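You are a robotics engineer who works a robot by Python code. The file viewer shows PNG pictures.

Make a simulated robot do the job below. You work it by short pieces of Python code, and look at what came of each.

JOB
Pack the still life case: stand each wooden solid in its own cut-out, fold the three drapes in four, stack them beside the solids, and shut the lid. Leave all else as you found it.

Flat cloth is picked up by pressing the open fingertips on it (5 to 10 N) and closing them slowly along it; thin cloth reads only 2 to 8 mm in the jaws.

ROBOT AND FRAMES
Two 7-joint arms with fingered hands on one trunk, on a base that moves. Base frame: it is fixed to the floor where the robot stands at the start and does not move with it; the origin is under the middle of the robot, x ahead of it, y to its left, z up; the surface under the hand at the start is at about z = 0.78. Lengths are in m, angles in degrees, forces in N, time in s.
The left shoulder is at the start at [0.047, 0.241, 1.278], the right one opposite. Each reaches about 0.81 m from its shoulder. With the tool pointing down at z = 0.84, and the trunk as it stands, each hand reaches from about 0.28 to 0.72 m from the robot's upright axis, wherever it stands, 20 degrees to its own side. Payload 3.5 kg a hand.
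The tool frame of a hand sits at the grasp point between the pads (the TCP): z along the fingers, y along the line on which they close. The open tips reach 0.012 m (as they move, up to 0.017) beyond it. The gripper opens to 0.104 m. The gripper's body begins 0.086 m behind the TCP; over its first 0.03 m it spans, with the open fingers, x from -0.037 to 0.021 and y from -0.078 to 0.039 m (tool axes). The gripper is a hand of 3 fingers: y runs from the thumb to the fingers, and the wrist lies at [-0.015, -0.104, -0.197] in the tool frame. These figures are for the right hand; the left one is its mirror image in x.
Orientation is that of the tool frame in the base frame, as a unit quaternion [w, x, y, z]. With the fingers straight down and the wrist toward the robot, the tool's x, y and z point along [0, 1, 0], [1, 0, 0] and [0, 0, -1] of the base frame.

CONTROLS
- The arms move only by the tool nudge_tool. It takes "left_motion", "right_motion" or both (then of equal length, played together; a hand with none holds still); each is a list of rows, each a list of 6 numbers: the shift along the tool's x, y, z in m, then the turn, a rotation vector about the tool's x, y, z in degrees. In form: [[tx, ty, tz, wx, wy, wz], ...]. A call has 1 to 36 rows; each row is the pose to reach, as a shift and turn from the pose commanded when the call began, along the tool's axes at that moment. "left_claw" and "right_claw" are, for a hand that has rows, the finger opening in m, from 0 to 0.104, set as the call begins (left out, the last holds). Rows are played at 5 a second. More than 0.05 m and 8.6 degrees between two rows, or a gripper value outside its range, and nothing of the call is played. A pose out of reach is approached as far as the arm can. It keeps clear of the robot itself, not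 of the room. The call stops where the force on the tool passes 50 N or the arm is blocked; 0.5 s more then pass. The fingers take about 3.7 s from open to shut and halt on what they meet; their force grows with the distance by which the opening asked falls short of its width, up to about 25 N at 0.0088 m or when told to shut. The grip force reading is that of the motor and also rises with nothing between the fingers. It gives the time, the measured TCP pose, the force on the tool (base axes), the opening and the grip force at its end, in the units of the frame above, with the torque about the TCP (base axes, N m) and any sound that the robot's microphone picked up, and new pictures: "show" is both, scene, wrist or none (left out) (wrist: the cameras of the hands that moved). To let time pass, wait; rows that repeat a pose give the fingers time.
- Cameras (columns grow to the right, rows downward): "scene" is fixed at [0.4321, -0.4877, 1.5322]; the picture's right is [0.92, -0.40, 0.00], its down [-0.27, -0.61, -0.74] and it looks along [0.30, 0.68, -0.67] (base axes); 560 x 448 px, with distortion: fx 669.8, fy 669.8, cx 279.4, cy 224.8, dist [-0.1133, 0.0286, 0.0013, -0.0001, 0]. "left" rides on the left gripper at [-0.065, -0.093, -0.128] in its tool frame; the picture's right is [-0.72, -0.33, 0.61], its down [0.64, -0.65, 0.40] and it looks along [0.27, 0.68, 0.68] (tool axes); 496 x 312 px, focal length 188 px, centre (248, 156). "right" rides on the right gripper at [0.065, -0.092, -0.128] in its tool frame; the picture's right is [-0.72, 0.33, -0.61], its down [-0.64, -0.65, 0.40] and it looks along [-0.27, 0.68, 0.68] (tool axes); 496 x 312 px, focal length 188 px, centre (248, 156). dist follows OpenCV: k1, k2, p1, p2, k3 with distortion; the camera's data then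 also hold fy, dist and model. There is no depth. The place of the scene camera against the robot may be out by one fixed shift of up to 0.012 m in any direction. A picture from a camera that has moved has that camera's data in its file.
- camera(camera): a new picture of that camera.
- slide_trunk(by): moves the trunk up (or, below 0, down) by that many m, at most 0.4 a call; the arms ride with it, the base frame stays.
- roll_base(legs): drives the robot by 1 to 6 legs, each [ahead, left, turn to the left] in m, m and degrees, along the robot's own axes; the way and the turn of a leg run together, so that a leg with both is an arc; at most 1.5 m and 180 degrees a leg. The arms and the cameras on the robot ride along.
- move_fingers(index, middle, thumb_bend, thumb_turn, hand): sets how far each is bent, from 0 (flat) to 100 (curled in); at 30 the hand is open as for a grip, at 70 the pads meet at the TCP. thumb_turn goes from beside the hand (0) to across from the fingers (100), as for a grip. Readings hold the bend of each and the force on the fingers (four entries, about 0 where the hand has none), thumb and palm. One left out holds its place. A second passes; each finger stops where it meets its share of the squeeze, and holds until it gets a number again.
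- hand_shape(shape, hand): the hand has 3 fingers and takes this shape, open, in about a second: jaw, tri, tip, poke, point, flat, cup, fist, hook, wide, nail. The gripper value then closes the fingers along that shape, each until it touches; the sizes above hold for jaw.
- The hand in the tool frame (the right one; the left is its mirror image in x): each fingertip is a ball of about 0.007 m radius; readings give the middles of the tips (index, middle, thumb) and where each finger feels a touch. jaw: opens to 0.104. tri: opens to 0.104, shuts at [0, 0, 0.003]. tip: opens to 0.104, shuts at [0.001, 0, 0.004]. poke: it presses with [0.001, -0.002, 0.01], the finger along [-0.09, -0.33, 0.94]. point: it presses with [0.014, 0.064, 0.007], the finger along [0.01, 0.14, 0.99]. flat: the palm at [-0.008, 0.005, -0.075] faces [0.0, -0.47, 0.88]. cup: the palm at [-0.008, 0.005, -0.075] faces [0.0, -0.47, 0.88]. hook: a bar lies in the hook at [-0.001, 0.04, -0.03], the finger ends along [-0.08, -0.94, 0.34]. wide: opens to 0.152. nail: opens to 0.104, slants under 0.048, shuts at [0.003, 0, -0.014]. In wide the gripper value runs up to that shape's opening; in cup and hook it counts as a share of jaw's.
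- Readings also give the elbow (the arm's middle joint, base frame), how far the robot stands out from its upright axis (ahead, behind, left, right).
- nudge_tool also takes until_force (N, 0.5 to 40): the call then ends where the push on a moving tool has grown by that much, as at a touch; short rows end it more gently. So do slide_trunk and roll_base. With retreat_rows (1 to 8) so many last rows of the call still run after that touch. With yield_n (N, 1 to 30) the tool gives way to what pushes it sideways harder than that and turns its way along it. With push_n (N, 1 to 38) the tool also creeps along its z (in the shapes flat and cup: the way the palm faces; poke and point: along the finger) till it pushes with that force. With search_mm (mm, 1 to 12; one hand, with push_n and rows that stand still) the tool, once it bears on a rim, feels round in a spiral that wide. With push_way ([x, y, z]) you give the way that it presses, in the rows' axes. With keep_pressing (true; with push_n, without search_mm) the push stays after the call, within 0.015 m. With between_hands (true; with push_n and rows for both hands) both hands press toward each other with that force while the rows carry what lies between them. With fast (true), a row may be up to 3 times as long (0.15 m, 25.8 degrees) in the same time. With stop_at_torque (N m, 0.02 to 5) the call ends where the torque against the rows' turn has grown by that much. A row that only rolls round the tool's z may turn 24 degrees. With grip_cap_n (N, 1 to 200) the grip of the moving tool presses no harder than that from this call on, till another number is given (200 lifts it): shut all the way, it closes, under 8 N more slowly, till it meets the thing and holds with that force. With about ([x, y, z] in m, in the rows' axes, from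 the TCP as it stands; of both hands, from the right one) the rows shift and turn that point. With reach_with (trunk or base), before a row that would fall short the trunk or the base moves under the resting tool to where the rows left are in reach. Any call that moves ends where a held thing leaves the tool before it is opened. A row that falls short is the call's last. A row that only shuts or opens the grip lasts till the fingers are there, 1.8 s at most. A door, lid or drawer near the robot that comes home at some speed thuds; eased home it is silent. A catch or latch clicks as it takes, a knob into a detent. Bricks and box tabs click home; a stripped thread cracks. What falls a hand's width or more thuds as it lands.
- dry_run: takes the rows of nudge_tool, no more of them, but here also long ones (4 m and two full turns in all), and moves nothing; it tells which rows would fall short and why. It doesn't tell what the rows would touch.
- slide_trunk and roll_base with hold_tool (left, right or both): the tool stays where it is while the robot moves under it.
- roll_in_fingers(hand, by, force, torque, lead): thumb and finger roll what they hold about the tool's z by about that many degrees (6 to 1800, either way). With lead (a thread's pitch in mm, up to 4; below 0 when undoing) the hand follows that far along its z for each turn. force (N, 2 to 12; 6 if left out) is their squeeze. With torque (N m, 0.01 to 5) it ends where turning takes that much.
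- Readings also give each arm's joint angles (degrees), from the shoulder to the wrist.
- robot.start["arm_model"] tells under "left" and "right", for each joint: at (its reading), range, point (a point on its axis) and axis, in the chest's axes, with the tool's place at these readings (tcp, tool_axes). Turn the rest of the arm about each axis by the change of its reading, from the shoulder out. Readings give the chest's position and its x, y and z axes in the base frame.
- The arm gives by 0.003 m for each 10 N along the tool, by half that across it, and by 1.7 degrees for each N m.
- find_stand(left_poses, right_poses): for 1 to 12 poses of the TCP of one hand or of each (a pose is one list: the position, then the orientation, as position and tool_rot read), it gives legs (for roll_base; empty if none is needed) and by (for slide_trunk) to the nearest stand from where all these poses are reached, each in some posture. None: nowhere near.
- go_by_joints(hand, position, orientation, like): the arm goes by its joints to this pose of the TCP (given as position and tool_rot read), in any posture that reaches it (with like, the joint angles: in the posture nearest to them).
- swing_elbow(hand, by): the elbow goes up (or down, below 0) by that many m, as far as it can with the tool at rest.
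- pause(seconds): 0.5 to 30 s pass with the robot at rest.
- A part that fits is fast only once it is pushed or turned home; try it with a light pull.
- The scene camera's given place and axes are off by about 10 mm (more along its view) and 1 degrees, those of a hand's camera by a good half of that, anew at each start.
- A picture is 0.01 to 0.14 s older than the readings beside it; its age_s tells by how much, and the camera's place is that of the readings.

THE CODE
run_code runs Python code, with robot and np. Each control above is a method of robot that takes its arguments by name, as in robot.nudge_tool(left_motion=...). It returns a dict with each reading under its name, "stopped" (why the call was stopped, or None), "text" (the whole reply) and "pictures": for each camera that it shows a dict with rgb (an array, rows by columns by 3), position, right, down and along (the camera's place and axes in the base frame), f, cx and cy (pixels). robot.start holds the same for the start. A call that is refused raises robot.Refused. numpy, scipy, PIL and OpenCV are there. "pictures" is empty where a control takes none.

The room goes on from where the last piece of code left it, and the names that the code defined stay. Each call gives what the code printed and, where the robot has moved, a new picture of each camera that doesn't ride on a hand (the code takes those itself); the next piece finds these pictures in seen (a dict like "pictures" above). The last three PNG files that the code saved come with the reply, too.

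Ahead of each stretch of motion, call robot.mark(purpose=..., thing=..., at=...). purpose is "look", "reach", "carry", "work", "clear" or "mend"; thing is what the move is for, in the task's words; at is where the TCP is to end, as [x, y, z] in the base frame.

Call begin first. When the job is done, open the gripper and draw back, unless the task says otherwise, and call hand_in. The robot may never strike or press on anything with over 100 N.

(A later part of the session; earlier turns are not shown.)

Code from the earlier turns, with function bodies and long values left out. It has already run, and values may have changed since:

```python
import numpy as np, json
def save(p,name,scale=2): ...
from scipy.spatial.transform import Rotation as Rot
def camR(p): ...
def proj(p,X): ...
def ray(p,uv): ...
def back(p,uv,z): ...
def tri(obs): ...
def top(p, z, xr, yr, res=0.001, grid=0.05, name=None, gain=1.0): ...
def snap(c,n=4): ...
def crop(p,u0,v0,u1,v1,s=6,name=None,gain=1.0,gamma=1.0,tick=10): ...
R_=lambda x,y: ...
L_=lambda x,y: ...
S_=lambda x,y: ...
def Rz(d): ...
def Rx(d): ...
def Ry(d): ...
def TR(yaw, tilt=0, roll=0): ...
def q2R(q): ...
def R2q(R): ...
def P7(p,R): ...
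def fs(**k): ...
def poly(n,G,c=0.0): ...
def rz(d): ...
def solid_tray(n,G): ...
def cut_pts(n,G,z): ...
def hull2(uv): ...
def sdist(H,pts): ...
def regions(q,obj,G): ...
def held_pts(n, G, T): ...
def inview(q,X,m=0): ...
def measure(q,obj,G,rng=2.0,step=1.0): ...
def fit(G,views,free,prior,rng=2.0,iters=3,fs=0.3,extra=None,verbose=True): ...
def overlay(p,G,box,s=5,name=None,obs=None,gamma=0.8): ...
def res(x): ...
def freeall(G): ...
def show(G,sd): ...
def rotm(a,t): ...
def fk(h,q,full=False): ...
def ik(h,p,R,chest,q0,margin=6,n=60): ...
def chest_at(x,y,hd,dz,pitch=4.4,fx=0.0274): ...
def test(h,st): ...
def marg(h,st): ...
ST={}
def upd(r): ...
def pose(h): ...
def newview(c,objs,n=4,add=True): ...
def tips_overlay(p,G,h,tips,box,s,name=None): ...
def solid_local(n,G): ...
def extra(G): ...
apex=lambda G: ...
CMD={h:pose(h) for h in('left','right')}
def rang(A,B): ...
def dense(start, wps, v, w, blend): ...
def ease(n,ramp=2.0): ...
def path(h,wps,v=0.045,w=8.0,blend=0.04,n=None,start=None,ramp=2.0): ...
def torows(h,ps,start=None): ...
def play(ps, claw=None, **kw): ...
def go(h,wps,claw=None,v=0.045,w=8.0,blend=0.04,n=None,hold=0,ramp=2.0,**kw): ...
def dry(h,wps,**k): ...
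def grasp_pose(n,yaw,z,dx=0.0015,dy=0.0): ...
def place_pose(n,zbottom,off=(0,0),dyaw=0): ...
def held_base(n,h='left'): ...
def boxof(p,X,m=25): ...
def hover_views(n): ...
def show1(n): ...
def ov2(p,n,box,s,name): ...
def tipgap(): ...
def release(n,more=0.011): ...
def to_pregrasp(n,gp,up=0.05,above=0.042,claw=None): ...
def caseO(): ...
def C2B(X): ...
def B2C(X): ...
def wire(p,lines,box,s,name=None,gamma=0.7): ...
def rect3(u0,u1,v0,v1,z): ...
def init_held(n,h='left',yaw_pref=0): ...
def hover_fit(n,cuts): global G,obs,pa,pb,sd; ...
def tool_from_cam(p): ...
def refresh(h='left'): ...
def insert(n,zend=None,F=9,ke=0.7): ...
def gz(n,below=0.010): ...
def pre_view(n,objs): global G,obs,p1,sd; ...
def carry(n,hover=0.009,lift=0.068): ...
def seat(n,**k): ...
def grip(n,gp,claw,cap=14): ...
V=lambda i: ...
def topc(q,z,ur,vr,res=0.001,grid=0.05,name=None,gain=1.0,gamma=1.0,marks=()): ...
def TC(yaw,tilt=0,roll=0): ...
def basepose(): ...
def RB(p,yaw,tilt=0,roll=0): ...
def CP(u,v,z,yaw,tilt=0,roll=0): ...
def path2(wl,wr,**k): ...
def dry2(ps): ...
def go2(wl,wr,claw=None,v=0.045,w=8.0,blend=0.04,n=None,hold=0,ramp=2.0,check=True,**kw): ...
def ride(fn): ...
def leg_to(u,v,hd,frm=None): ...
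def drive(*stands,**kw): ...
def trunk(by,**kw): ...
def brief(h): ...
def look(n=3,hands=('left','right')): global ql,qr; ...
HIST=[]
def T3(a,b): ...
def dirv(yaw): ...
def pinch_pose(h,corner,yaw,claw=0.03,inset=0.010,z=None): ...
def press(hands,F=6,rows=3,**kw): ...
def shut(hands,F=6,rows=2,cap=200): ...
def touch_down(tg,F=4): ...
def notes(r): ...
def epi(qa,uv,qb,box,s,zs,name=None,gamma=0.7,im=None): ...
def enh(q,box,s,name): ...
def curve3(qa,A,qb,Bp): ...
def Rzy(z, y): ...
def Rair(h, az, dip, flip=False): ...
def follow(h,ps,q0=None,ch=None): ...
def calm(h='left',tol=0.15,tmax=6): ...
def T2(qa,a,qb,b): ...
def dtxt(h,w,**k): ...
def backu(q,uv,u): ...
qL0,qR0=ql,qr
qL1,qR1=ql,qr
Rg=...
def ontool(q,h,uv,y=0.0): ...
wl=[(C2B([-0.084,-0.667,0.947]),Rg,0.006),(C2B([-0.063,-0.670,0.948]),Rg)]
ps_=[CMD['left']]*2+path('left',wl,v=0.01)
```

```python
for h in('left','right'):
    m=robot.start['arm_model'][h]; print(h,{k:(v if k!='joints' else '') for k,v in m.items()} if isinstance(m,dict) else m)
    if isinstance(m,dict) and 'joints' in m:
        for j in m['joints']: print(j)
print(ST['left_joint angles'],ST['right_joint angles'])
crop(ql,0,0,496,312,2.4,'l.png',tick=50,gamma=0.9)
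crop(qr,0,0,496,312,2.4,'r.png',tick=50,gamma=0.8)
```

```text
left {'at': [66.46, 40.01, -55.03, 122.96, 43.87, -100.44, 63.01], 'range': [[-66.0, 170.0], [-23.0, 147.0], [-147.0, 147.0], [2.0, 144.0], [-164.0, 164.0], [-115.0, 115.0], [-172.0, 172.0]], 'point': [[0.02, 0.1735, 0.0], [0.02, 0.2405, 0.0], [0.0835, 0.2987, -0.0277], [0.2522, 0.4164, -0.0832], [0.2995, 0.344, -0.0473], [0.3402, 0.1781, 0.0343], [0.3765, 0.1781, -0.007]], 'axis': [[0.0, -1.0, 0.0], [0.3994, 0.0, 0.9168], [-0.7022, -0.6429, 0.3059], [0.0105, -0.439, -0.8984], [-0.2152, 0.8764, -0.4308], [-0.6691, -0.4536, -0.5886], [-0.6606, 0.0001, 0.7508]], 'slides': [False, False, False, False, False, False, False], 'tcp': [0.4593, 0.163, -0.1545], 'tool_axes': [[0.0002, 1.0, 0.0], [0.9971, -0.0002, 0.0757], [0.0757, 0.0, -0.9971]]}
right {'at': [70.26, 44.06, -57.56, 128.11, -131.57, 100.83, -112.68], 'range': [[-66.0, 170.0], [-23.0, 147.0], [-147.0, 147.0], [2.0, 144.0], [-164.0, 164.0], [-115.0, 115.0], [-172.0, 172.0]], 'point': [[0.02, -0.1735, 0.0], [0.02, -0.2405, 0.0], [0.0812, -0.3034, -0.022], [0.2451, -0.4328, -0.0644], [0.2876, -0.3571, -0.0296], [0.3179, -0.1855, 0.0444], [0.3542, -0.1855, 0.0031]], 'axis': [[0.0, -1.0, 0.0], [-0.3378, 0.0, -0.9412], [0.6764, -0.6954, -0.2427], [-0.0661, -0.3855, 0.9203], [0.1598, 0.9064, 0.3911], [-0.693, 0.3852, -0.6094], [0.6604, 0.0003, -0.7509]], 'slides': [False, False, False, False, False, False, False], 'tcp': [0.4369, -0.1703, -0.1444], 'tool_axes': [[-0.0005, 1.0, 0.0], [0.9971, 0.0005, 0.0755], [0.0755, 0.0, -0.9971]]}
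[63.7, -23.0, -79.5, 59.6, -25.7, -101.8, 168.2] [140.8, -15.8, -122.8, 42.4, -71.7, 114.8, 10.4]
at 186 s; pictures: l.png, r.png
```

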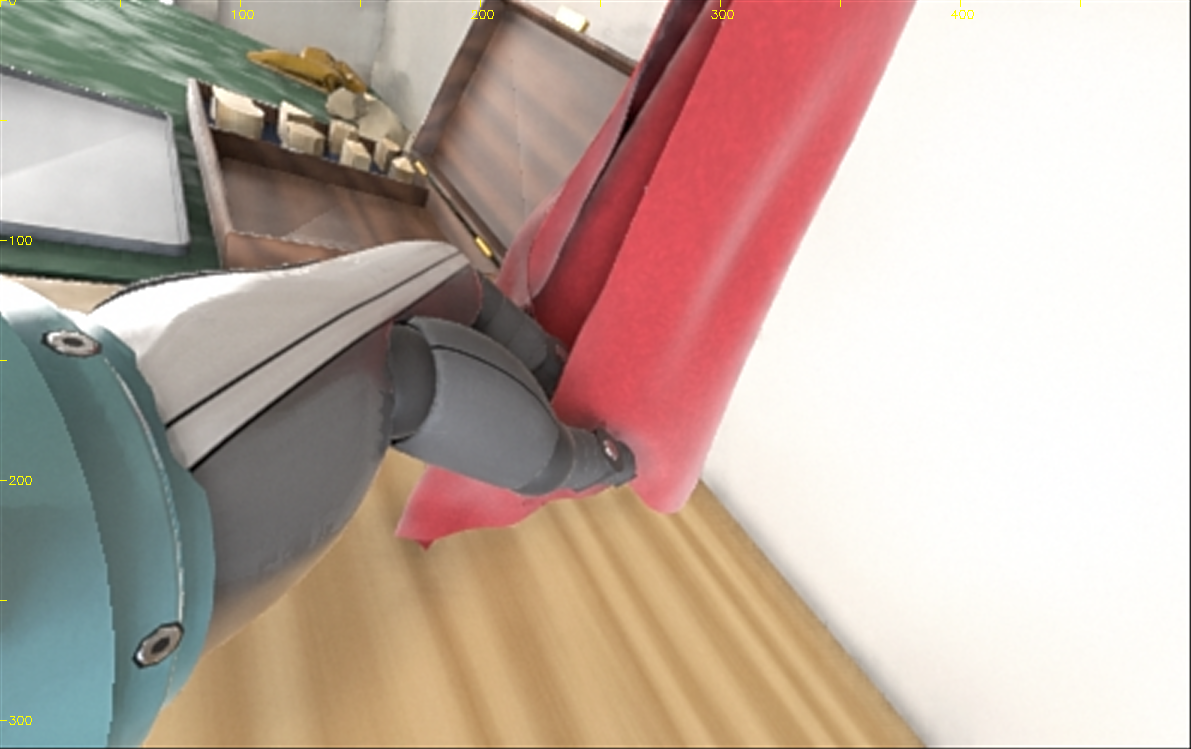

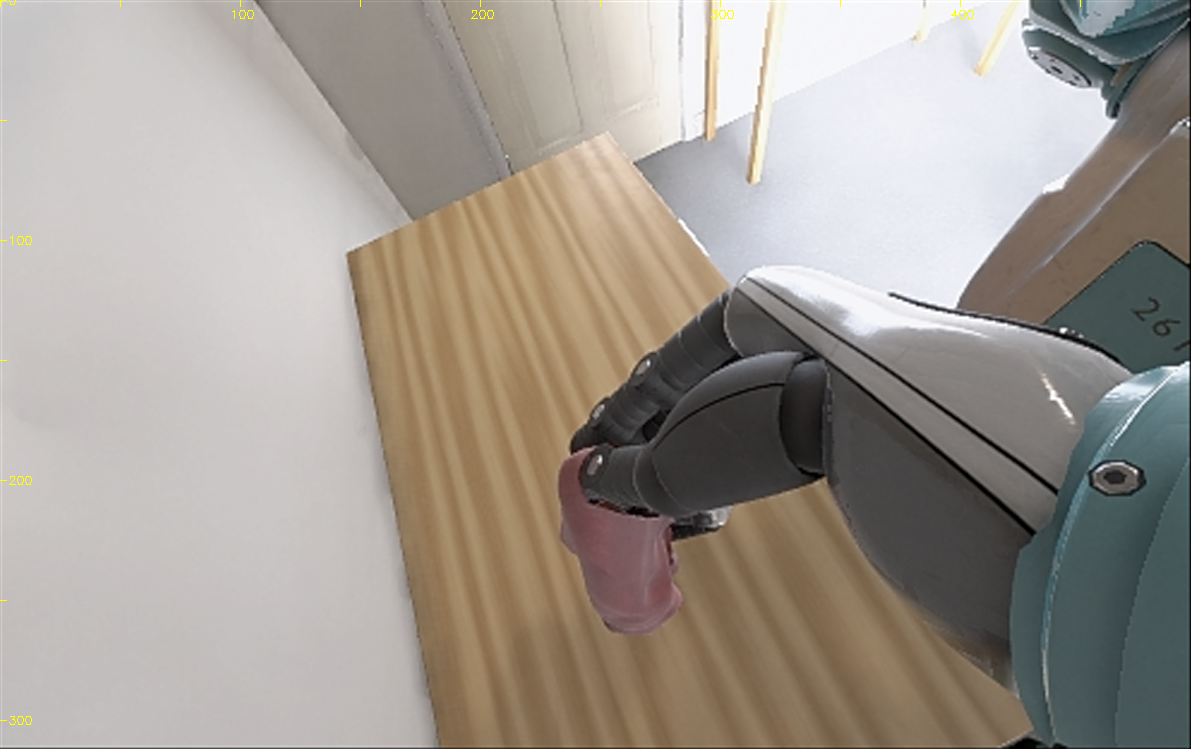

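```python
crop(qL0,380,20,496,150,8,'l.png',gamma=0.7)
crop(qR0,215,160,315,260,9,'r.png',gamma=0.7)
h_=HIST[-8:]; print([ (round(x['left']['state']['clock'])) for x in HIST[-14:] if 'left' in x])
q_=[x['right'] for x in HIST if 'right' in x and abs(x['right']['state']['clock']-155.3)<1][-1]
crop(q_,150,160,290,300,7,'r2.png',gamma=0.7)
```

```text
Traceback (most recent call last):
  File "code95", line 3, in <module>
    h_=HIST[-8:]; print([ (round(x['left']['state']['clock'])) for x in HIST[-14:] if 'left' in x])
                                 ~~~~~~~~~~~~~~~~~~^^^^^^^^^
KeyError: 'clock'
at 186 s; pictures: l.png, r.png
```

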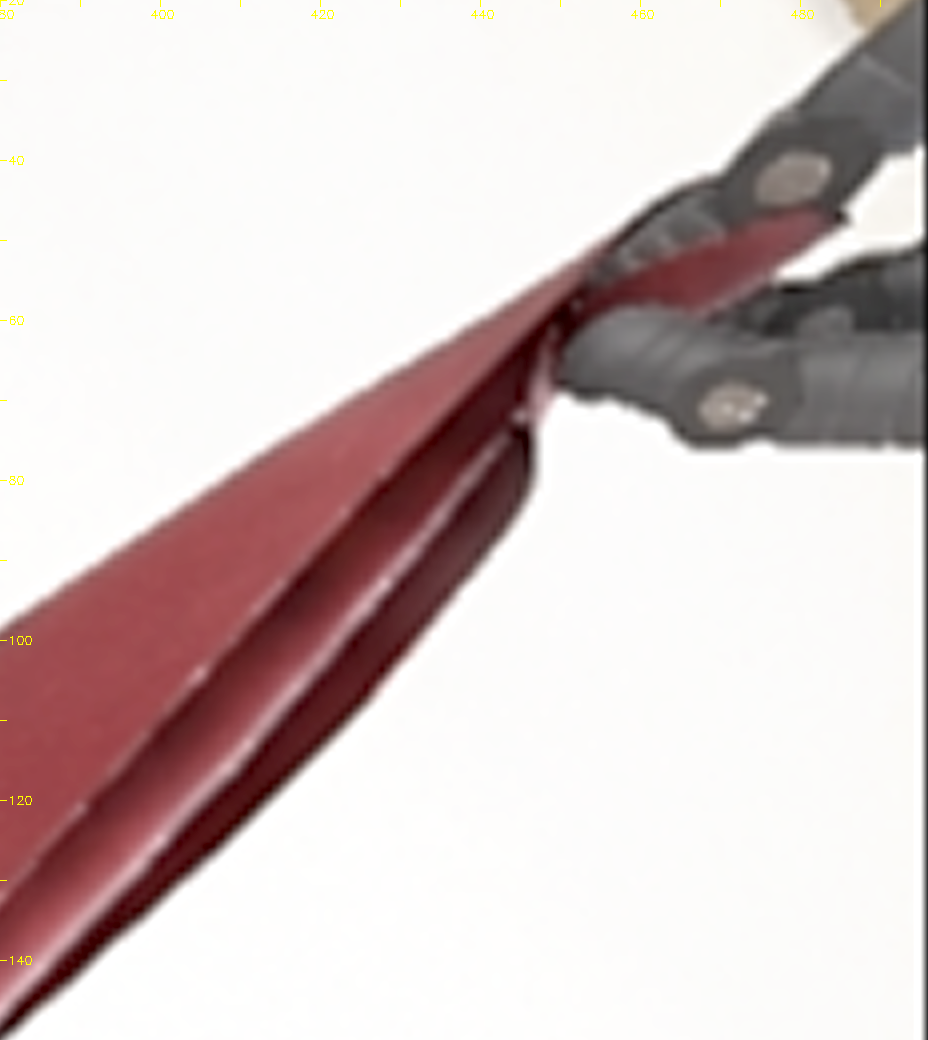

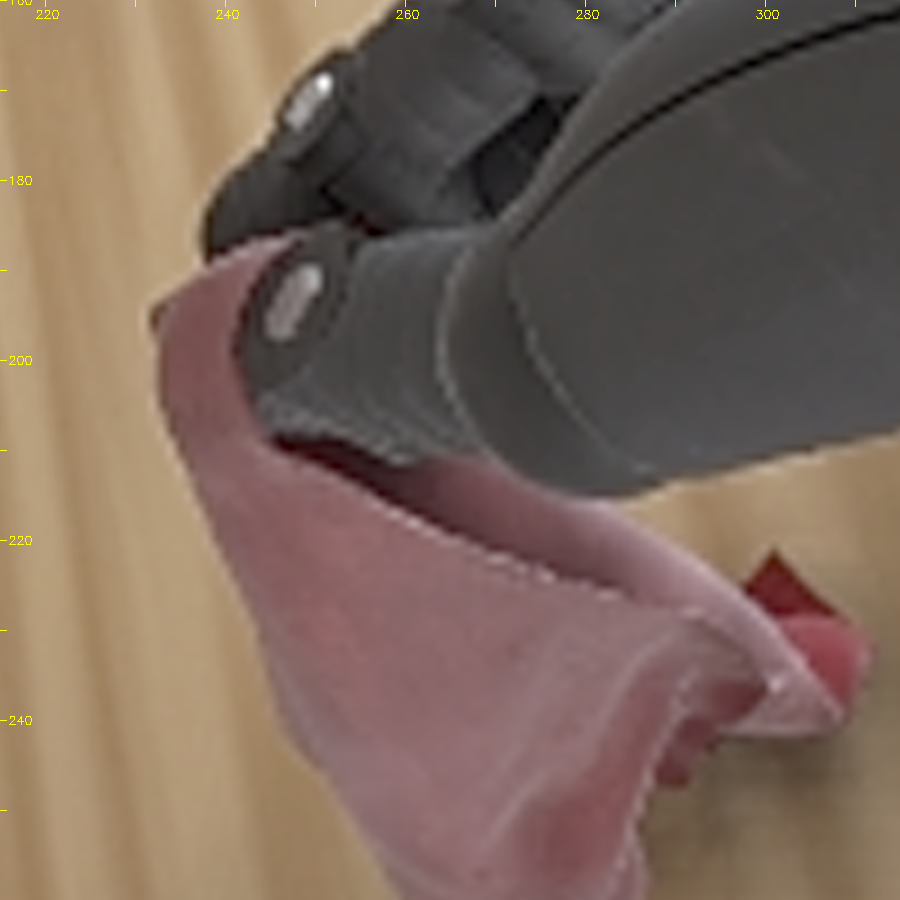

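```python
from scipy.interpolate import CubicSpline, PchipInterpolator
from scipy.spatial.transform import RotationSpline, Slerp
def sync(wps,hands=('left','right'),v=0.04,w=8.0,ramp=2.0,start=None,smooth=True):
    # wps: list of tuples of poses (one for each hand); smooth paths on a common clock
    W=[tuple((start or CMD)[h] for h in hands)]+[tuple(x) for x in wps]
    cost=lambda A,B:max(max(np.linalg.norm(b[0]-a[0])/v,rang(a[1],b[1])/w) for a,b in zip(A,B))+1e-6
    t=np.r_[0,np.cumsum([cost(a,b) for a,b in zip(W,W[1:])])]
    P=[PchipInterpolator(t,np.array([x[i][0] for x in W])) for i in range(len(hands))]
    Q=[]
    for i in range(len(hands)):
        qs=Rot.from_matrix([x[i][1] for x in W]).as_quat()
        for k in range(1,len(qs)):
            if qs[k]@qs[k-1]<0: qs[k]*=-1
        Q.append(PchipInterpolator(t,qs))
    at=lambda s:tuple((P[i](s),Rot.from_quat(Q[i](s)).as_matrix()) for i in range(len(hands)))
    ts=np.linspace(0,t[-1],200); D=[at(s) for s in ts]; c=np.r_[0,np.cumsum([cost(a,b) for a,b in zip(D,D[1:])])]
    n=1
    while ease(n,ramp)[1]<c[-1]*min(1,n/2/ramp): n+=1
    S=np.interp(ease(n,ramp)[0]*c[-1],c,ts); out=[at(s) for s in S]
    return {h:[o[i] for o in out] for i,h in enumerate(hands)}
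def sep(ps): return np.array([np.linalg.norm(a[0]-b[0]) for a,b in zip(ps['left'],ps['right'])]).round(3)
def dsay(ps):
    t=robot.dry_run(**{h+'_motion':torows(h,p) for h,p in ps.items()})['text'].split('\n')
    return 'OK' if t[0].startswith('every') else ' | '.join(x[:130] for x in t if 'fingertips' not in x)
def AP(h,u,v,z,az,dip,flip=False): return (C2B([u,v,z]),Rair(h,az,dip,flip))
for yr,tr,rr in((-90,-40,30),(-100,-35,40),(-75,-35,30)):
    W=[(AP('left',-0.145,-0.61,0.97,-30,25),CP(-0.085,-0.665,1.215,-120,-28,42)),
       (AP('left',-0.175,-0.50,1.05,-55,40),CP(-0.13,-0.69,1.19,(yr-120)/2,-35,38)),
       (CP(-0.17,-0.425,1.14,5,25,20),CP(-0.17,-0.685,1.14,yr,tr,rr))]
    P_=sync(W); print(yr,len(P_['left']),sep(P_),dsay(P_))
    R=W[-1][0][1]; print('L z',B2C(C2B([0,0,0])+R[:,2]).round(2), 'R z',B2C(C2B([0,0,0])+W[-1][1][1][:,2]).round(2))
```

```text
-90 18 [0.279 0.271 0.263 0.255 0.245 0.24  0.24  0.24  0.242 0.247 0.251 0.255
 0.258 0.26  0.261 0.261 0.26  0.26 ] OK
L z [ 0.37  0.38 -0.85] R z [ 0.5   0.56 -0.66]
-100 18 [0.279 0.271 0.263 0.255 0.245 0.24  0.24  0.24  0.242 0.247 0.251 0.255
 0.258 0.26  0.261 0.261 0.26  0.26 ] OK
L z [ 0.37  0.38 -0.85] R z [ 0.71  0.32 -0.63]
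-75 18 [0.279 0.271 0.263 0.255 0.245 0.24  0.24  0.24  0.242 0.247 0.251 0.255
 0.258 0.26  0.261 0.261 0.26  0.26 ] OK
L z [ 0.37  0.38 -0.85] R z [ 0.35  0.61 -0.71]
at 186 s; pictures: scene
```

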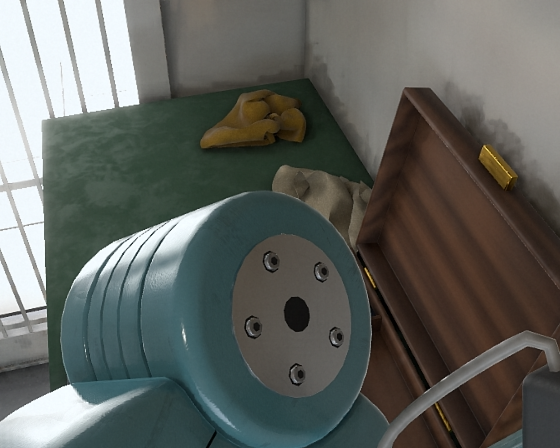

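```python
def pair(u,z,vc=-0.555,d=0.26,L=(0,20,-10),Rr=(-100,-35,40)): return (CP(u,vc+d/2,z,*L),CP(u,vc-d/2,z,*Rr))
for uu in(-0.24,-0.2):
  for Rr in((-100,-35,40),(-90,-35,25),(-90,-35,10)):
    W=[(AP('left',-0.145,-0.61,0.97,-30,25),CP(-0.085,-0.665,1.215,-120,-28,42)),
       (AP('left',-0.19,-0.50,1.05,-55,40),CP(-0.15,-0.69,1.19,-110,-35,38)),
       pair(uu,1.13,L=(0,10,-10),Rr=Rr)]
    W2=W+[pair(uu,1.08,L=(0,10,-10),Rr=Rr),pair(uu+0.2,0.93,Rr=Rr),pair(uu+0.1,0.88,Rr=Rr),pair(uu,0.8,Rr=Rr)]
    print(uu,Rr,dsay(sync(W)),'||',dsay(sync(W2,v=0.06,w=12)))
```

```text
-0.24 (-100, -35, 40) left hand would fall short: row 8, 9, 10, 11 (row 8: joint 4 at its end (1 is at the shoulder); short by 0.011 m and 3.0 degrees;  || left hand would fall short: row 6, 7, 11 (row 6: joint 4 at its end (1 is at the shoulder); short by 0.021 m and 6.0 degrees; anot
-0.24 (-90, -35, 25) left hand would fall short: row 8, 9, 10, 11 (row 8: joint 4 at its end (1 is at the shoulder); short by 0.011 m and 3.0 degrees;  || left hand would fall short: row 6, 7, 11 (row 6: joint 4 at its end (1 is at the shoulder); short by 0.021 m and 6.0 degrees; anot
-0.24 (-90, -35, 10) left hand would fall short: row 8, 9, 10, 11 (row 8: joint 4 at its end (1 is at the shoulder); short by 0.011 m and 3.0 degrees;  || left hand would fall short: row 6, 7, 11 (row 6: joint 4 at its end (1 is at the shoulder); short by 0.021 m and 6.0 degrees; anot
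-0.2 (-100, -35, 40) OK || OK
-0.2 (-90, -35, 25) OK || OK
-0.2 (-90, -35, 10) OK || OK
at 186 s; pictures: scene
```

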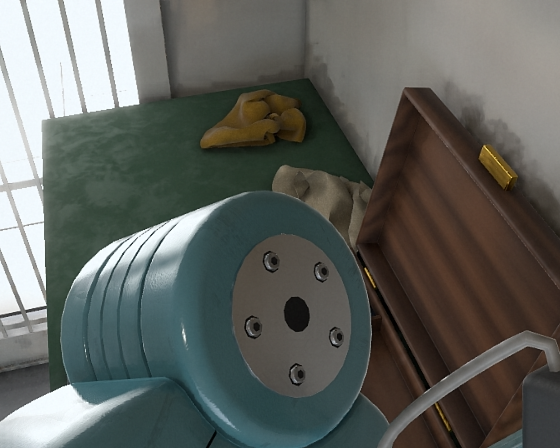

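```python
Lo,Ro=(0,10,-10),(-95,-35,25)
W=[(AP('left',-0.14,-0.61,0.97,-30,25),CP(-0.085,-0.665,1.215,-120,-28,42)),
   (AP('left',-0.175,-0.50,1.05,-55,40),CP(-0.15,-0.69,1.19,-110,-35,36)),
   pair(-0.21,1.13,L=Lo,Rr=Ro)]
P_=sync(W,v=0.03,w=7); t=dsay(P_); print(t,len(P_['left']),sep(P_).max())
if t=='OK':
    robot.mark(purpose='work',thing='red drape',at=W[-1][0][0].tolist())
    play(P_)
    calm('left'); look(4)
    crop(ql,0,0,496,312,2.4,'l.png',tick=50,gamma=0.9)
    crop(qr,0,0,496,312,2.4,'r.png',tick=50,gamma=0.8)
```

```text
OK 18 0.279
left t=190.0 uvz=[-0.2099 -0.4208  1.1282] yaw=-0.3 err=[ 0.7  4.1 -1.8]/0.5 F=[0.2, 0.2, -0.7] w=0.0000 g=7.0 ff=[0.0, 0.1, 0.0, 0.0, 0.0, 0.0] stop=
right t=190.0 uvz=[-0.2105 -0.6857  1.1286] yaw=-95.2 err=[-0.6 -0.6 -1.4]/0.5 F=[-1.1, 1.6, 3.4] w=0.0000 g=6.7 ff=[0.0, 0.1, 0.0, 0.1, 0.1, 0.0] stop=
at 192 s; pictures: scene, l.png, r.png
```

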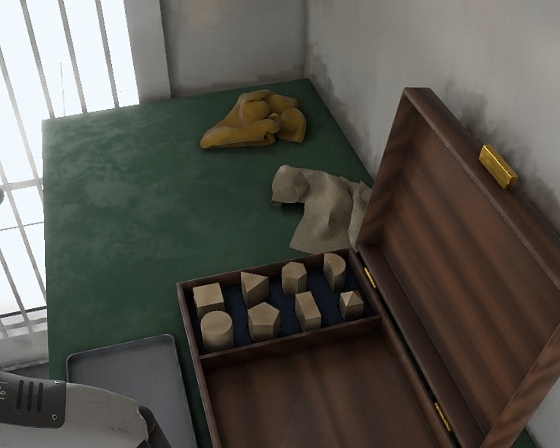

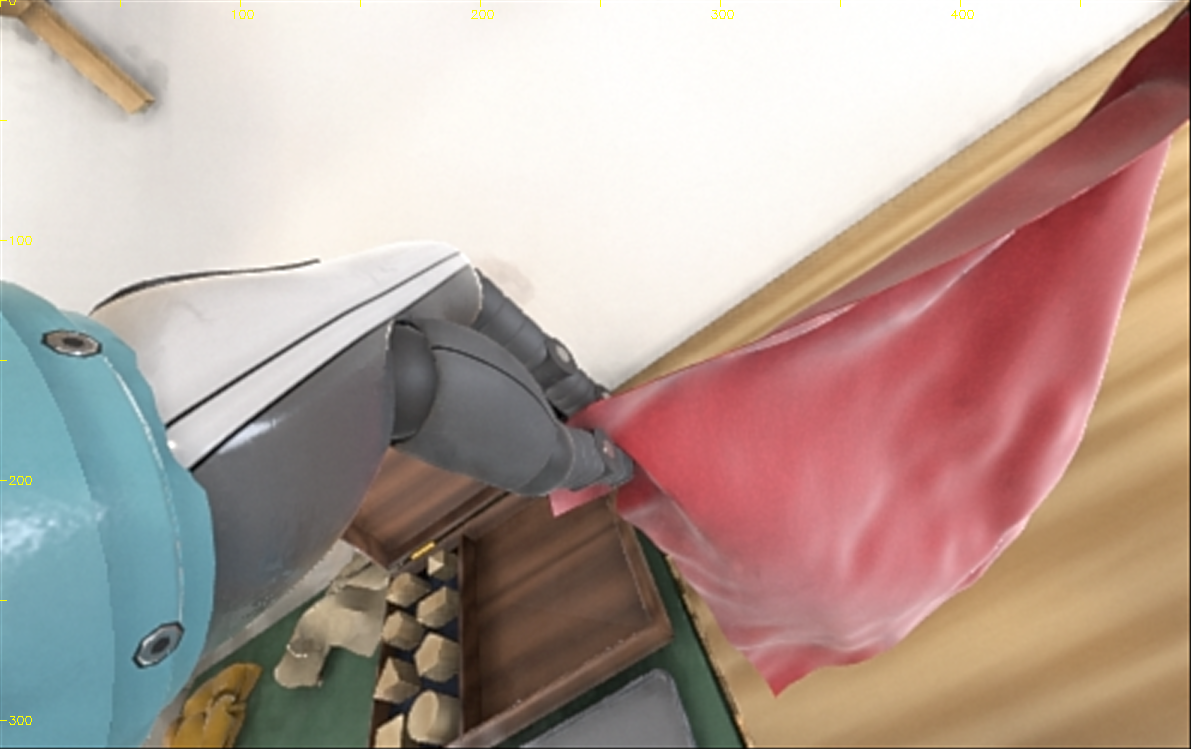

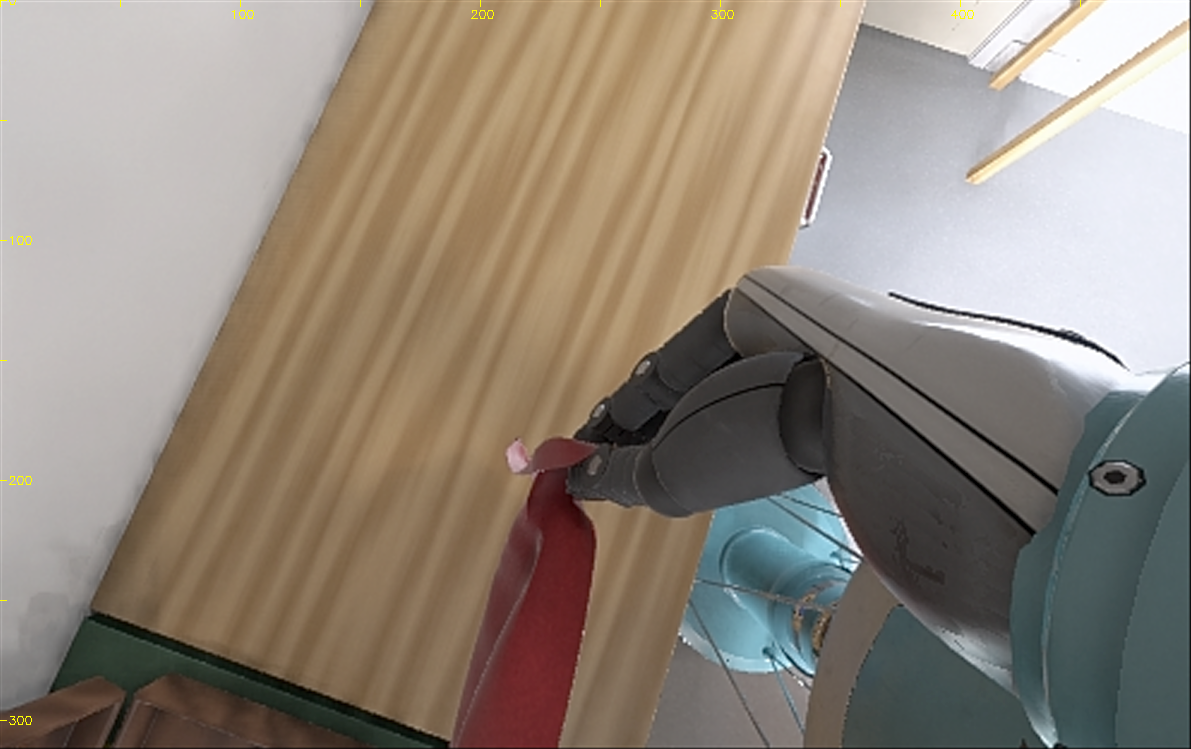

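```python
crop(qr,180,165,280,312,7,'r.png',gamma=0.7)
crop(ql,330,0,496,170,6,'l.png',gamma=0.8)
for z in(0.82,0.84): print(z,'D',B2C(back(ql,np.array((323,290.)),z)).round(3),'A',B2C(back(qr,np.array((216,183.)),z)).round(3),[B2C(back(ql,np.array(p,float),z)).round(3).tolist() for p in((360,276),(400,248),(425,222))])
print(B2C(np.array(ql['position'])).round(3),B2C(np.array(qr['position'])).round(3))
print(proj(ql,pose('right')[0]),proj(qr,pose('left')[0]))
```

```text
0.82 D [-0.225 -0.383  0.82 ] A [-0.136 -0.663  0.82 ] [[-0.232, -0.453, 0.82], [-0.224, -0.536, 0.82], [-0.209, -0.599, 0.82]]
0.84 D [-0.23  -0.386  0.84 ] A [-0.139 -0.665  0.84 ] [[-0.237, -0.453, 0.84], [-0.23, -0.533, 0.84], [-0.215, -0.592, 0.84]]
[-0.333 -0.456  1.246] [-0.203 -0.691  1.307]
[548.52582418 -15.48292934] [134.21188389 528.49667532]
at 192 s; pictures: r.png, l.png
```

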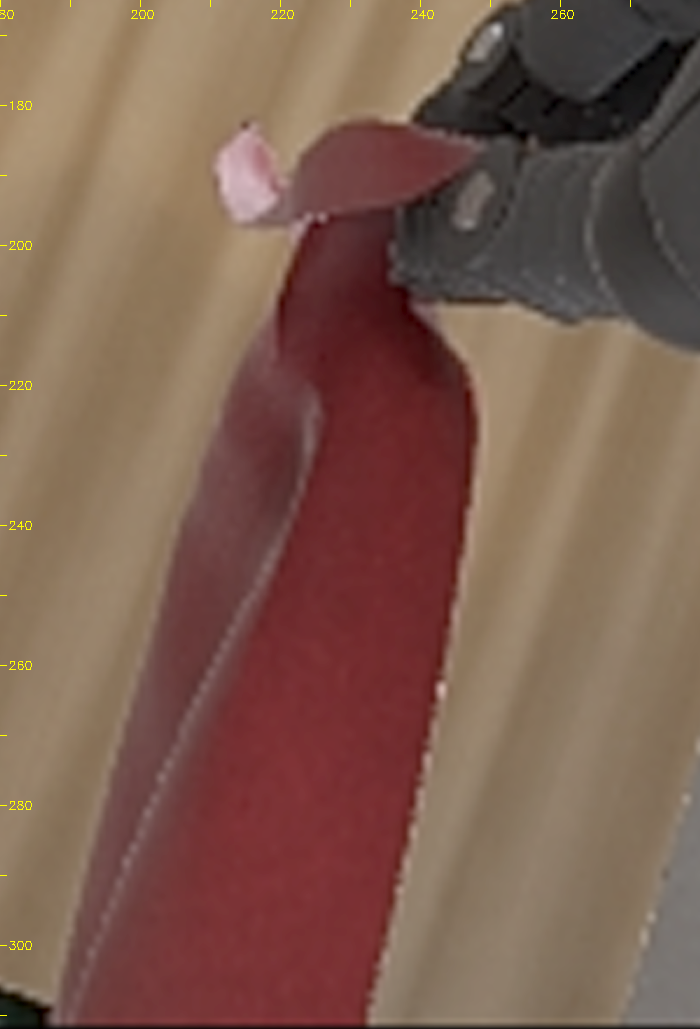

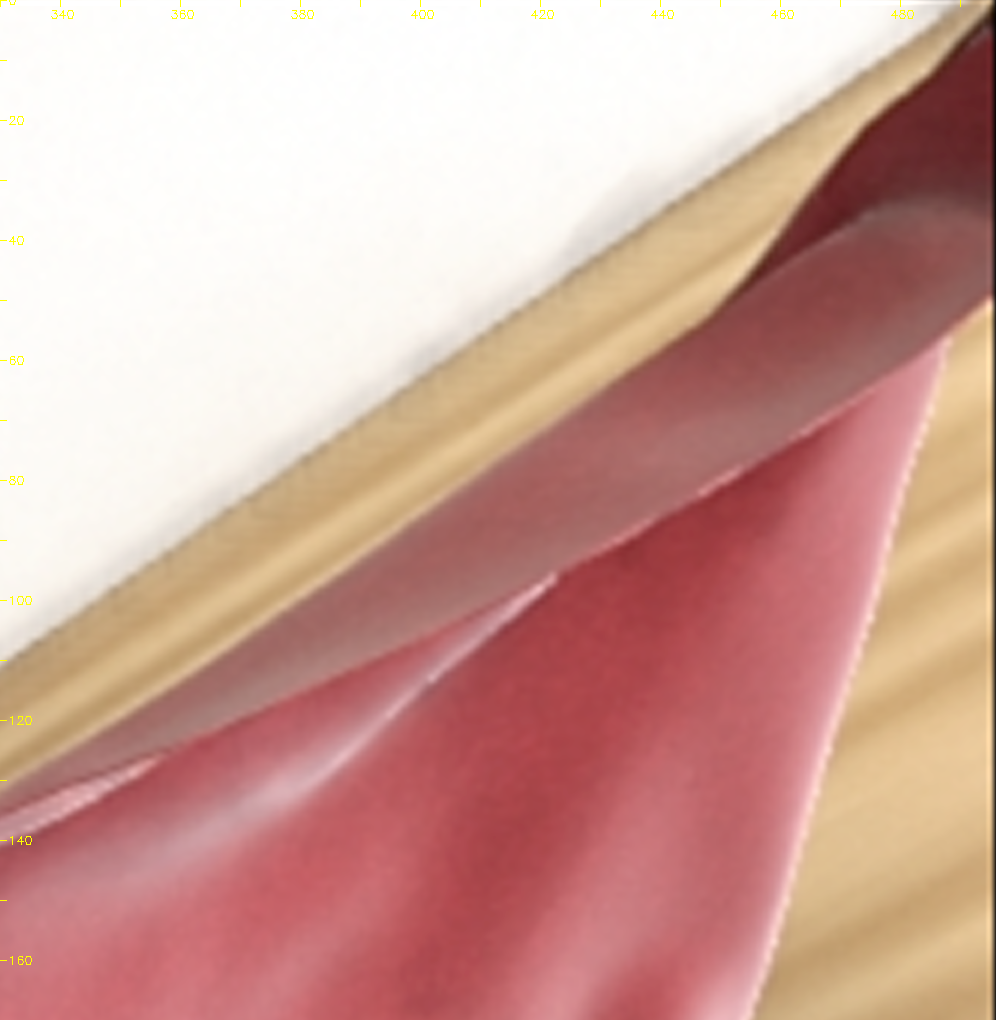

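```python
print(ST['right_joint angles'],ST['left_joint angles'])
def ZY(u,v,z,zz,yy): return (C2B([u,v,z]),Rzy(zz,yy))
cands={'a':((0.55,0.45,-0.7),(-0.78,0,-0.62)),'b':((0.6,0.6,-0.53),(-0.7,0.05,-0.72)),'c':((0.45,0.55,-0.7),(-0.85,0,-0.55)),'d':((0.7,0.3,-0.65),(-0.68,0,-0.73))}
for k,(zz,yy) in cands.items():
    def pr(u,z): return (CP(u,-0.425,z,*Lo),ZY(u,-0.69,z,zz,yy))
    W=[pr(-0.215,1.125)]; W2=W+[pr(-0.215,1.08),pr(-0.02,0.93),pr(-0.11,0.88),pr(-0.22,0.81)]
    print(k,round(rang(CMD['right'][1],W[0][1][1])),dsay(sync(W)),'||',dsay(sync(W2,v=0.06,w=12)),follow('right',sync(W)['right']))
```

```text
[143.2, 40.3, -101.7, 122.3, -73.0, 89.9, 7.9] [103.1, 43.4, -58.7, 135.3, 67.6, -101.4, 85.1]
a 66 OK || OK (array([129.,  50., -91., 112., -53.,  84.,  49.]), 0)
b 65 OK || OK (array([124.,  59., -87., 119., -56.,  75.,  41.]), 0)
c 68 OK || OK (array([127.,  51., -92., 107., -47.,  85.,  41.]), 0)
d 65 OK || OK (array([132.,  48., -91., 120., -64.,  83.,  62.]), 0)
at 192 s; pictures: scene
```

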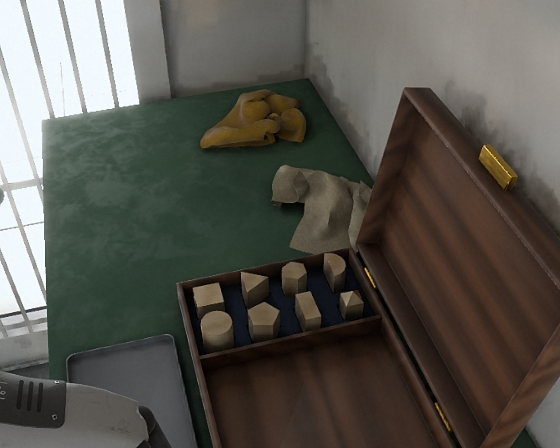

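```python
zz,yy=cands['c']
def pr(u,z,du=0,dl=0): return (CP(u+dl,-0.425,z,*Lo),ZY(u+du,-0.69,z,zz,yy))
W=[pr(-0.215,1.115)]
robot.mark(purpose='work',thing='red drape',at=W[-1][1][0].tolist())
play(sync(W))
calm('left'); look(4)
crop(ql,0,0,496,312,2.4,'l.png',tick=50,gamma=0.9)
crop(qr,0,0,496,312,2.4,'r.png',tick=50,gamma=0.8)
```

```text
left t=194.3 uvz=[-0.2148 -0.4211  1.1136] yaw=-0.3 err=[ 0.7  3.8 -1.4]/0.6 F=[0.4, -0.6, 0.0] w=0.0000 g=6.6 ff=[0.0, 0.0, 0.0, 0.0, 0.1, 0.0] stop=
right t=194.3 uvz=[-0.2147 -0.6908  1.1141] yaw=179.8 err=[ 0.2 -0.8 -0.9]/0.6 F=[-1.3, 2.6, 3.3] w=0.0000 g=6.9 ff=[0.0, 0.1, 0.0, 0.1, 0.0, 0.0] stop=
at 197 s; pictures: scene, l.png, r.png
```

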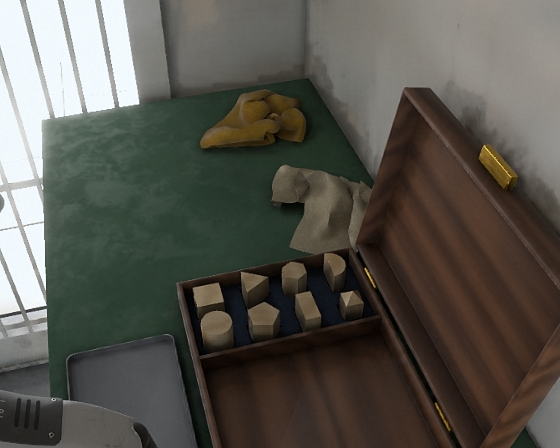

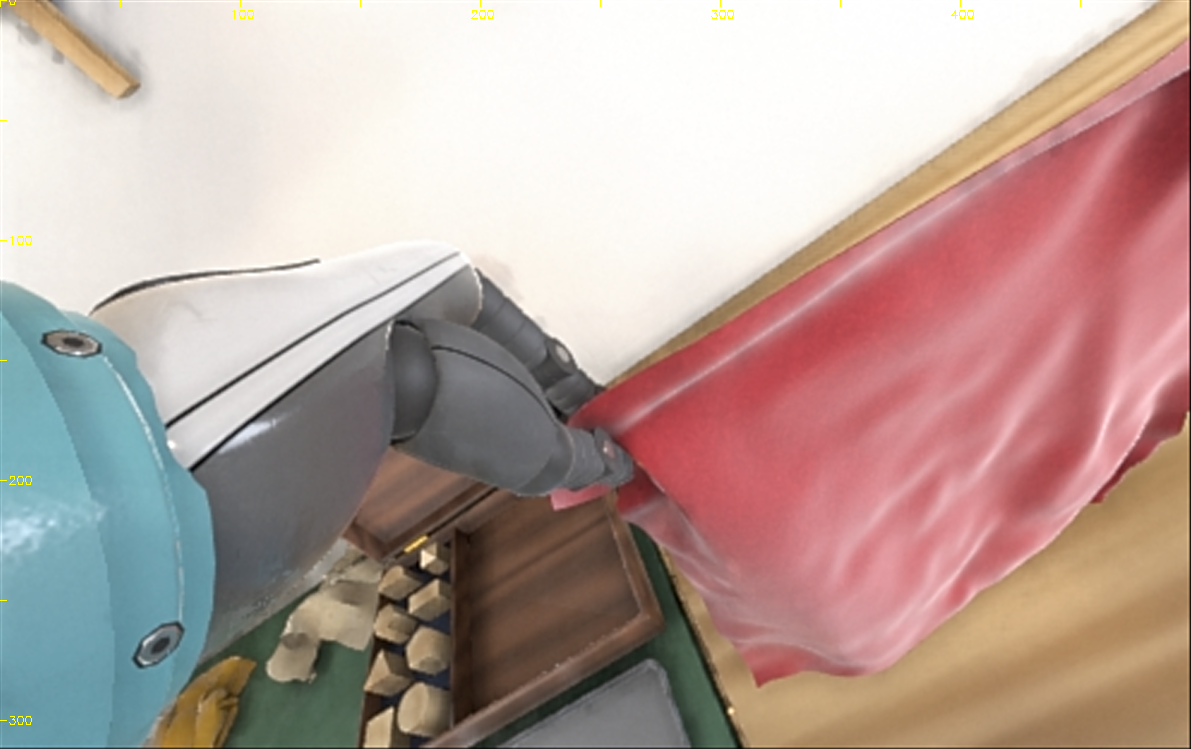

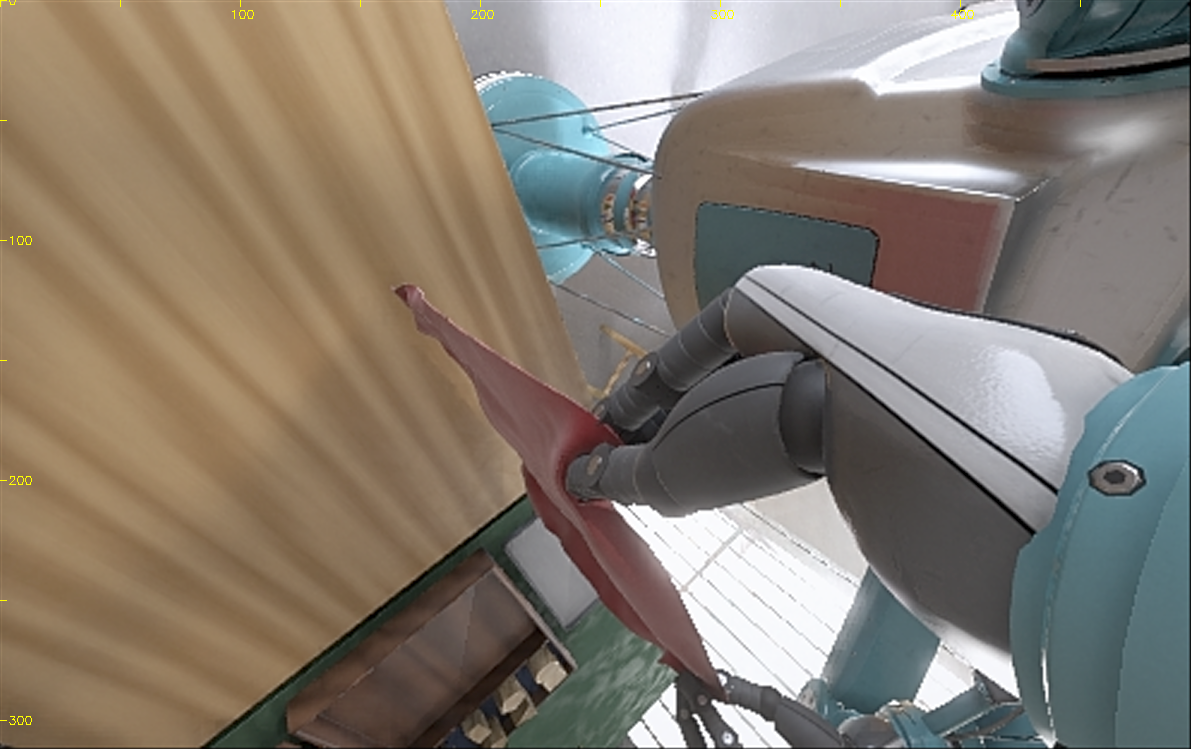

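```python
crop(qr,150,105,250,215,9,'r.png',gamma=0.8)
crop(ql,400,140,496,240,9,'l.png',gamma=0.8)
print('A',T3((457,209),(163.5,120)),T3((457,209),(171,119)),T3((494,176),(171,119)))
for z in(0.80,0.82): print(z,'D',B2C(back(ql,np.array((315,286.)),z)).round(3),[B2C(back(ql,np.array(p,float),z)).round(3).tolist() for p in((362,281),(400,252),(435,227))])
```

```text
A (array([-0.2138, -0.6684,  0.7687]), array([ 3.2,  1.1, -1. ,  1.4])) (array([-0.2227, -0.6645,  0.7831]), array([ 8. ,  2.5, -2.3,  3.5])) (array([-0.2216, -0.6962,  0.8618]), array([-1.2, -0.3,  0.4, -0.5]))
0.8 D [-0.217 -0.372  0.8  ] [[-0.243, -0.451, 0.8], [-0.233, -0.533, 0.8], [-0.226, -0.605, 0.8]]
0.82 D [-0.223 -0.375  0.82 ] [[-0.248, -0.451, 0.82], [-0.238, -0.529, 0.82], [-0.231, -0.598, 0.82]]
at 197 s; pictures: r.png, l.png
```

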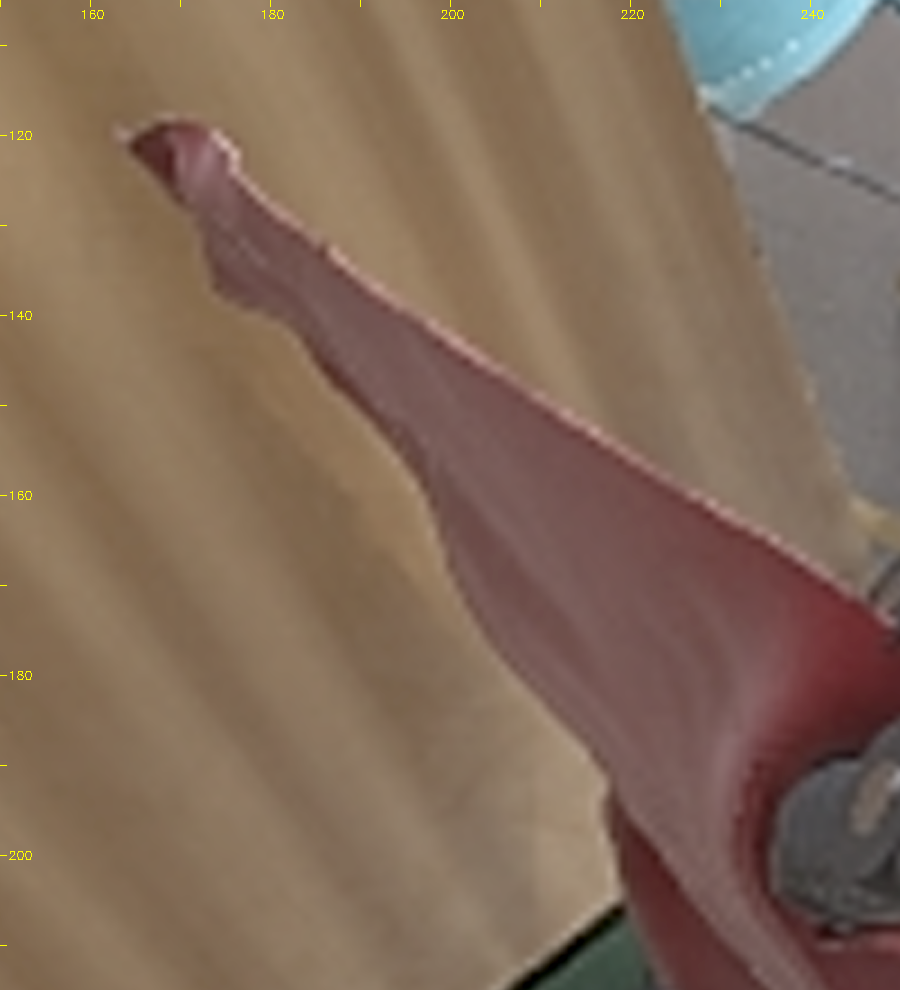

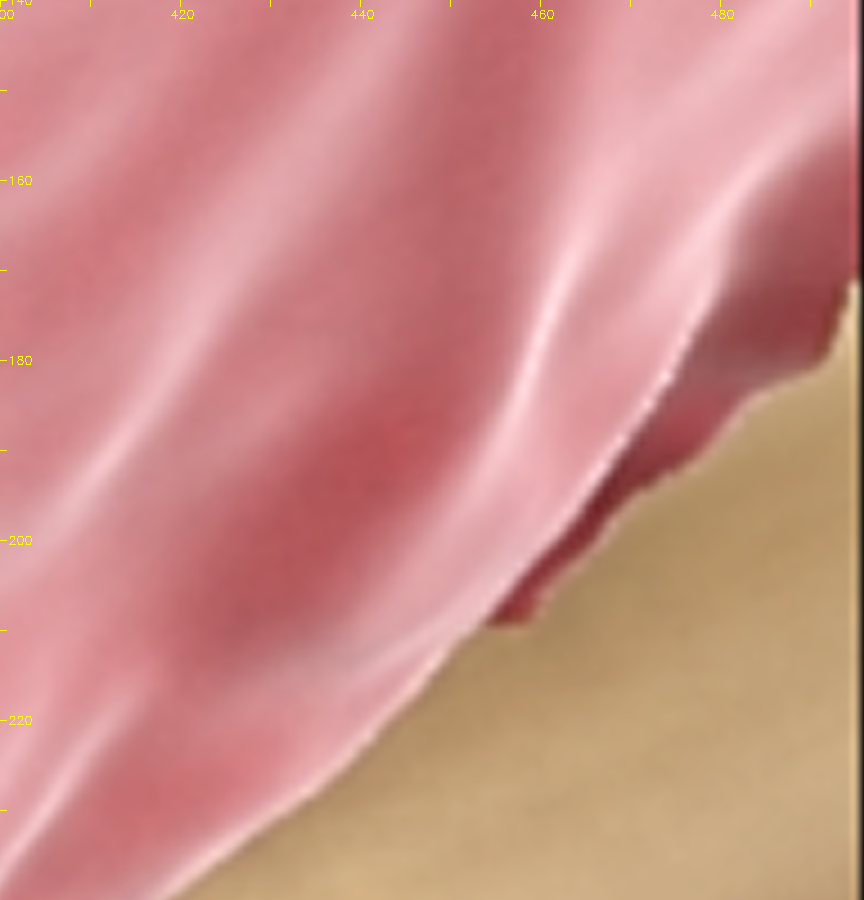

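```python
W=[pr(-0.205,1.078),pr(-0.165,1.052),pr(-0.075,0.975),pr(0.0,0.905)]
P_=sync(W,v=0.024); t=dsay(P_); print(t,len(P_['left']))
if t=='OK':
    robot.mark(purpose='work',thing='red drape',at=W[-1][1][0].tolist())
    play(P_)
    calm('left'); look(4)
    crop(ql,0,0,496,312,2.4,'l.png',tick=50,gamma=0.9)
    crop(qr,0,0,496,312,2.4,'r.png',tick=50,gamma=0.8)
```

```text
OK 15
left t=200.1 uvz=[ 0.001  -0.4221  0.9041] yaw=-0.3 err=[ 1.4  2.7 -0.9]/0.4 F=[0.7, -0.8, 0.7] w=0.0000 g=6.7 ff=[0.0, 0.0, 0.1, 0.1, 0.0, 0.0] stop=
right t=200.1 uvz=[-5.000e-04 -6.895e-01  9.031e-01] yaw=180.0 err=[-0.4  0.6 -1.9]/0.4 F=[-1.1, 2.5, 3.5] w=0.0000 g=6.4 ff=[0.1, 0.0, 0.1, 0.0, 0.0, 0.0] stop=
at 200 s; pictures: scene, l.png, r.png
```

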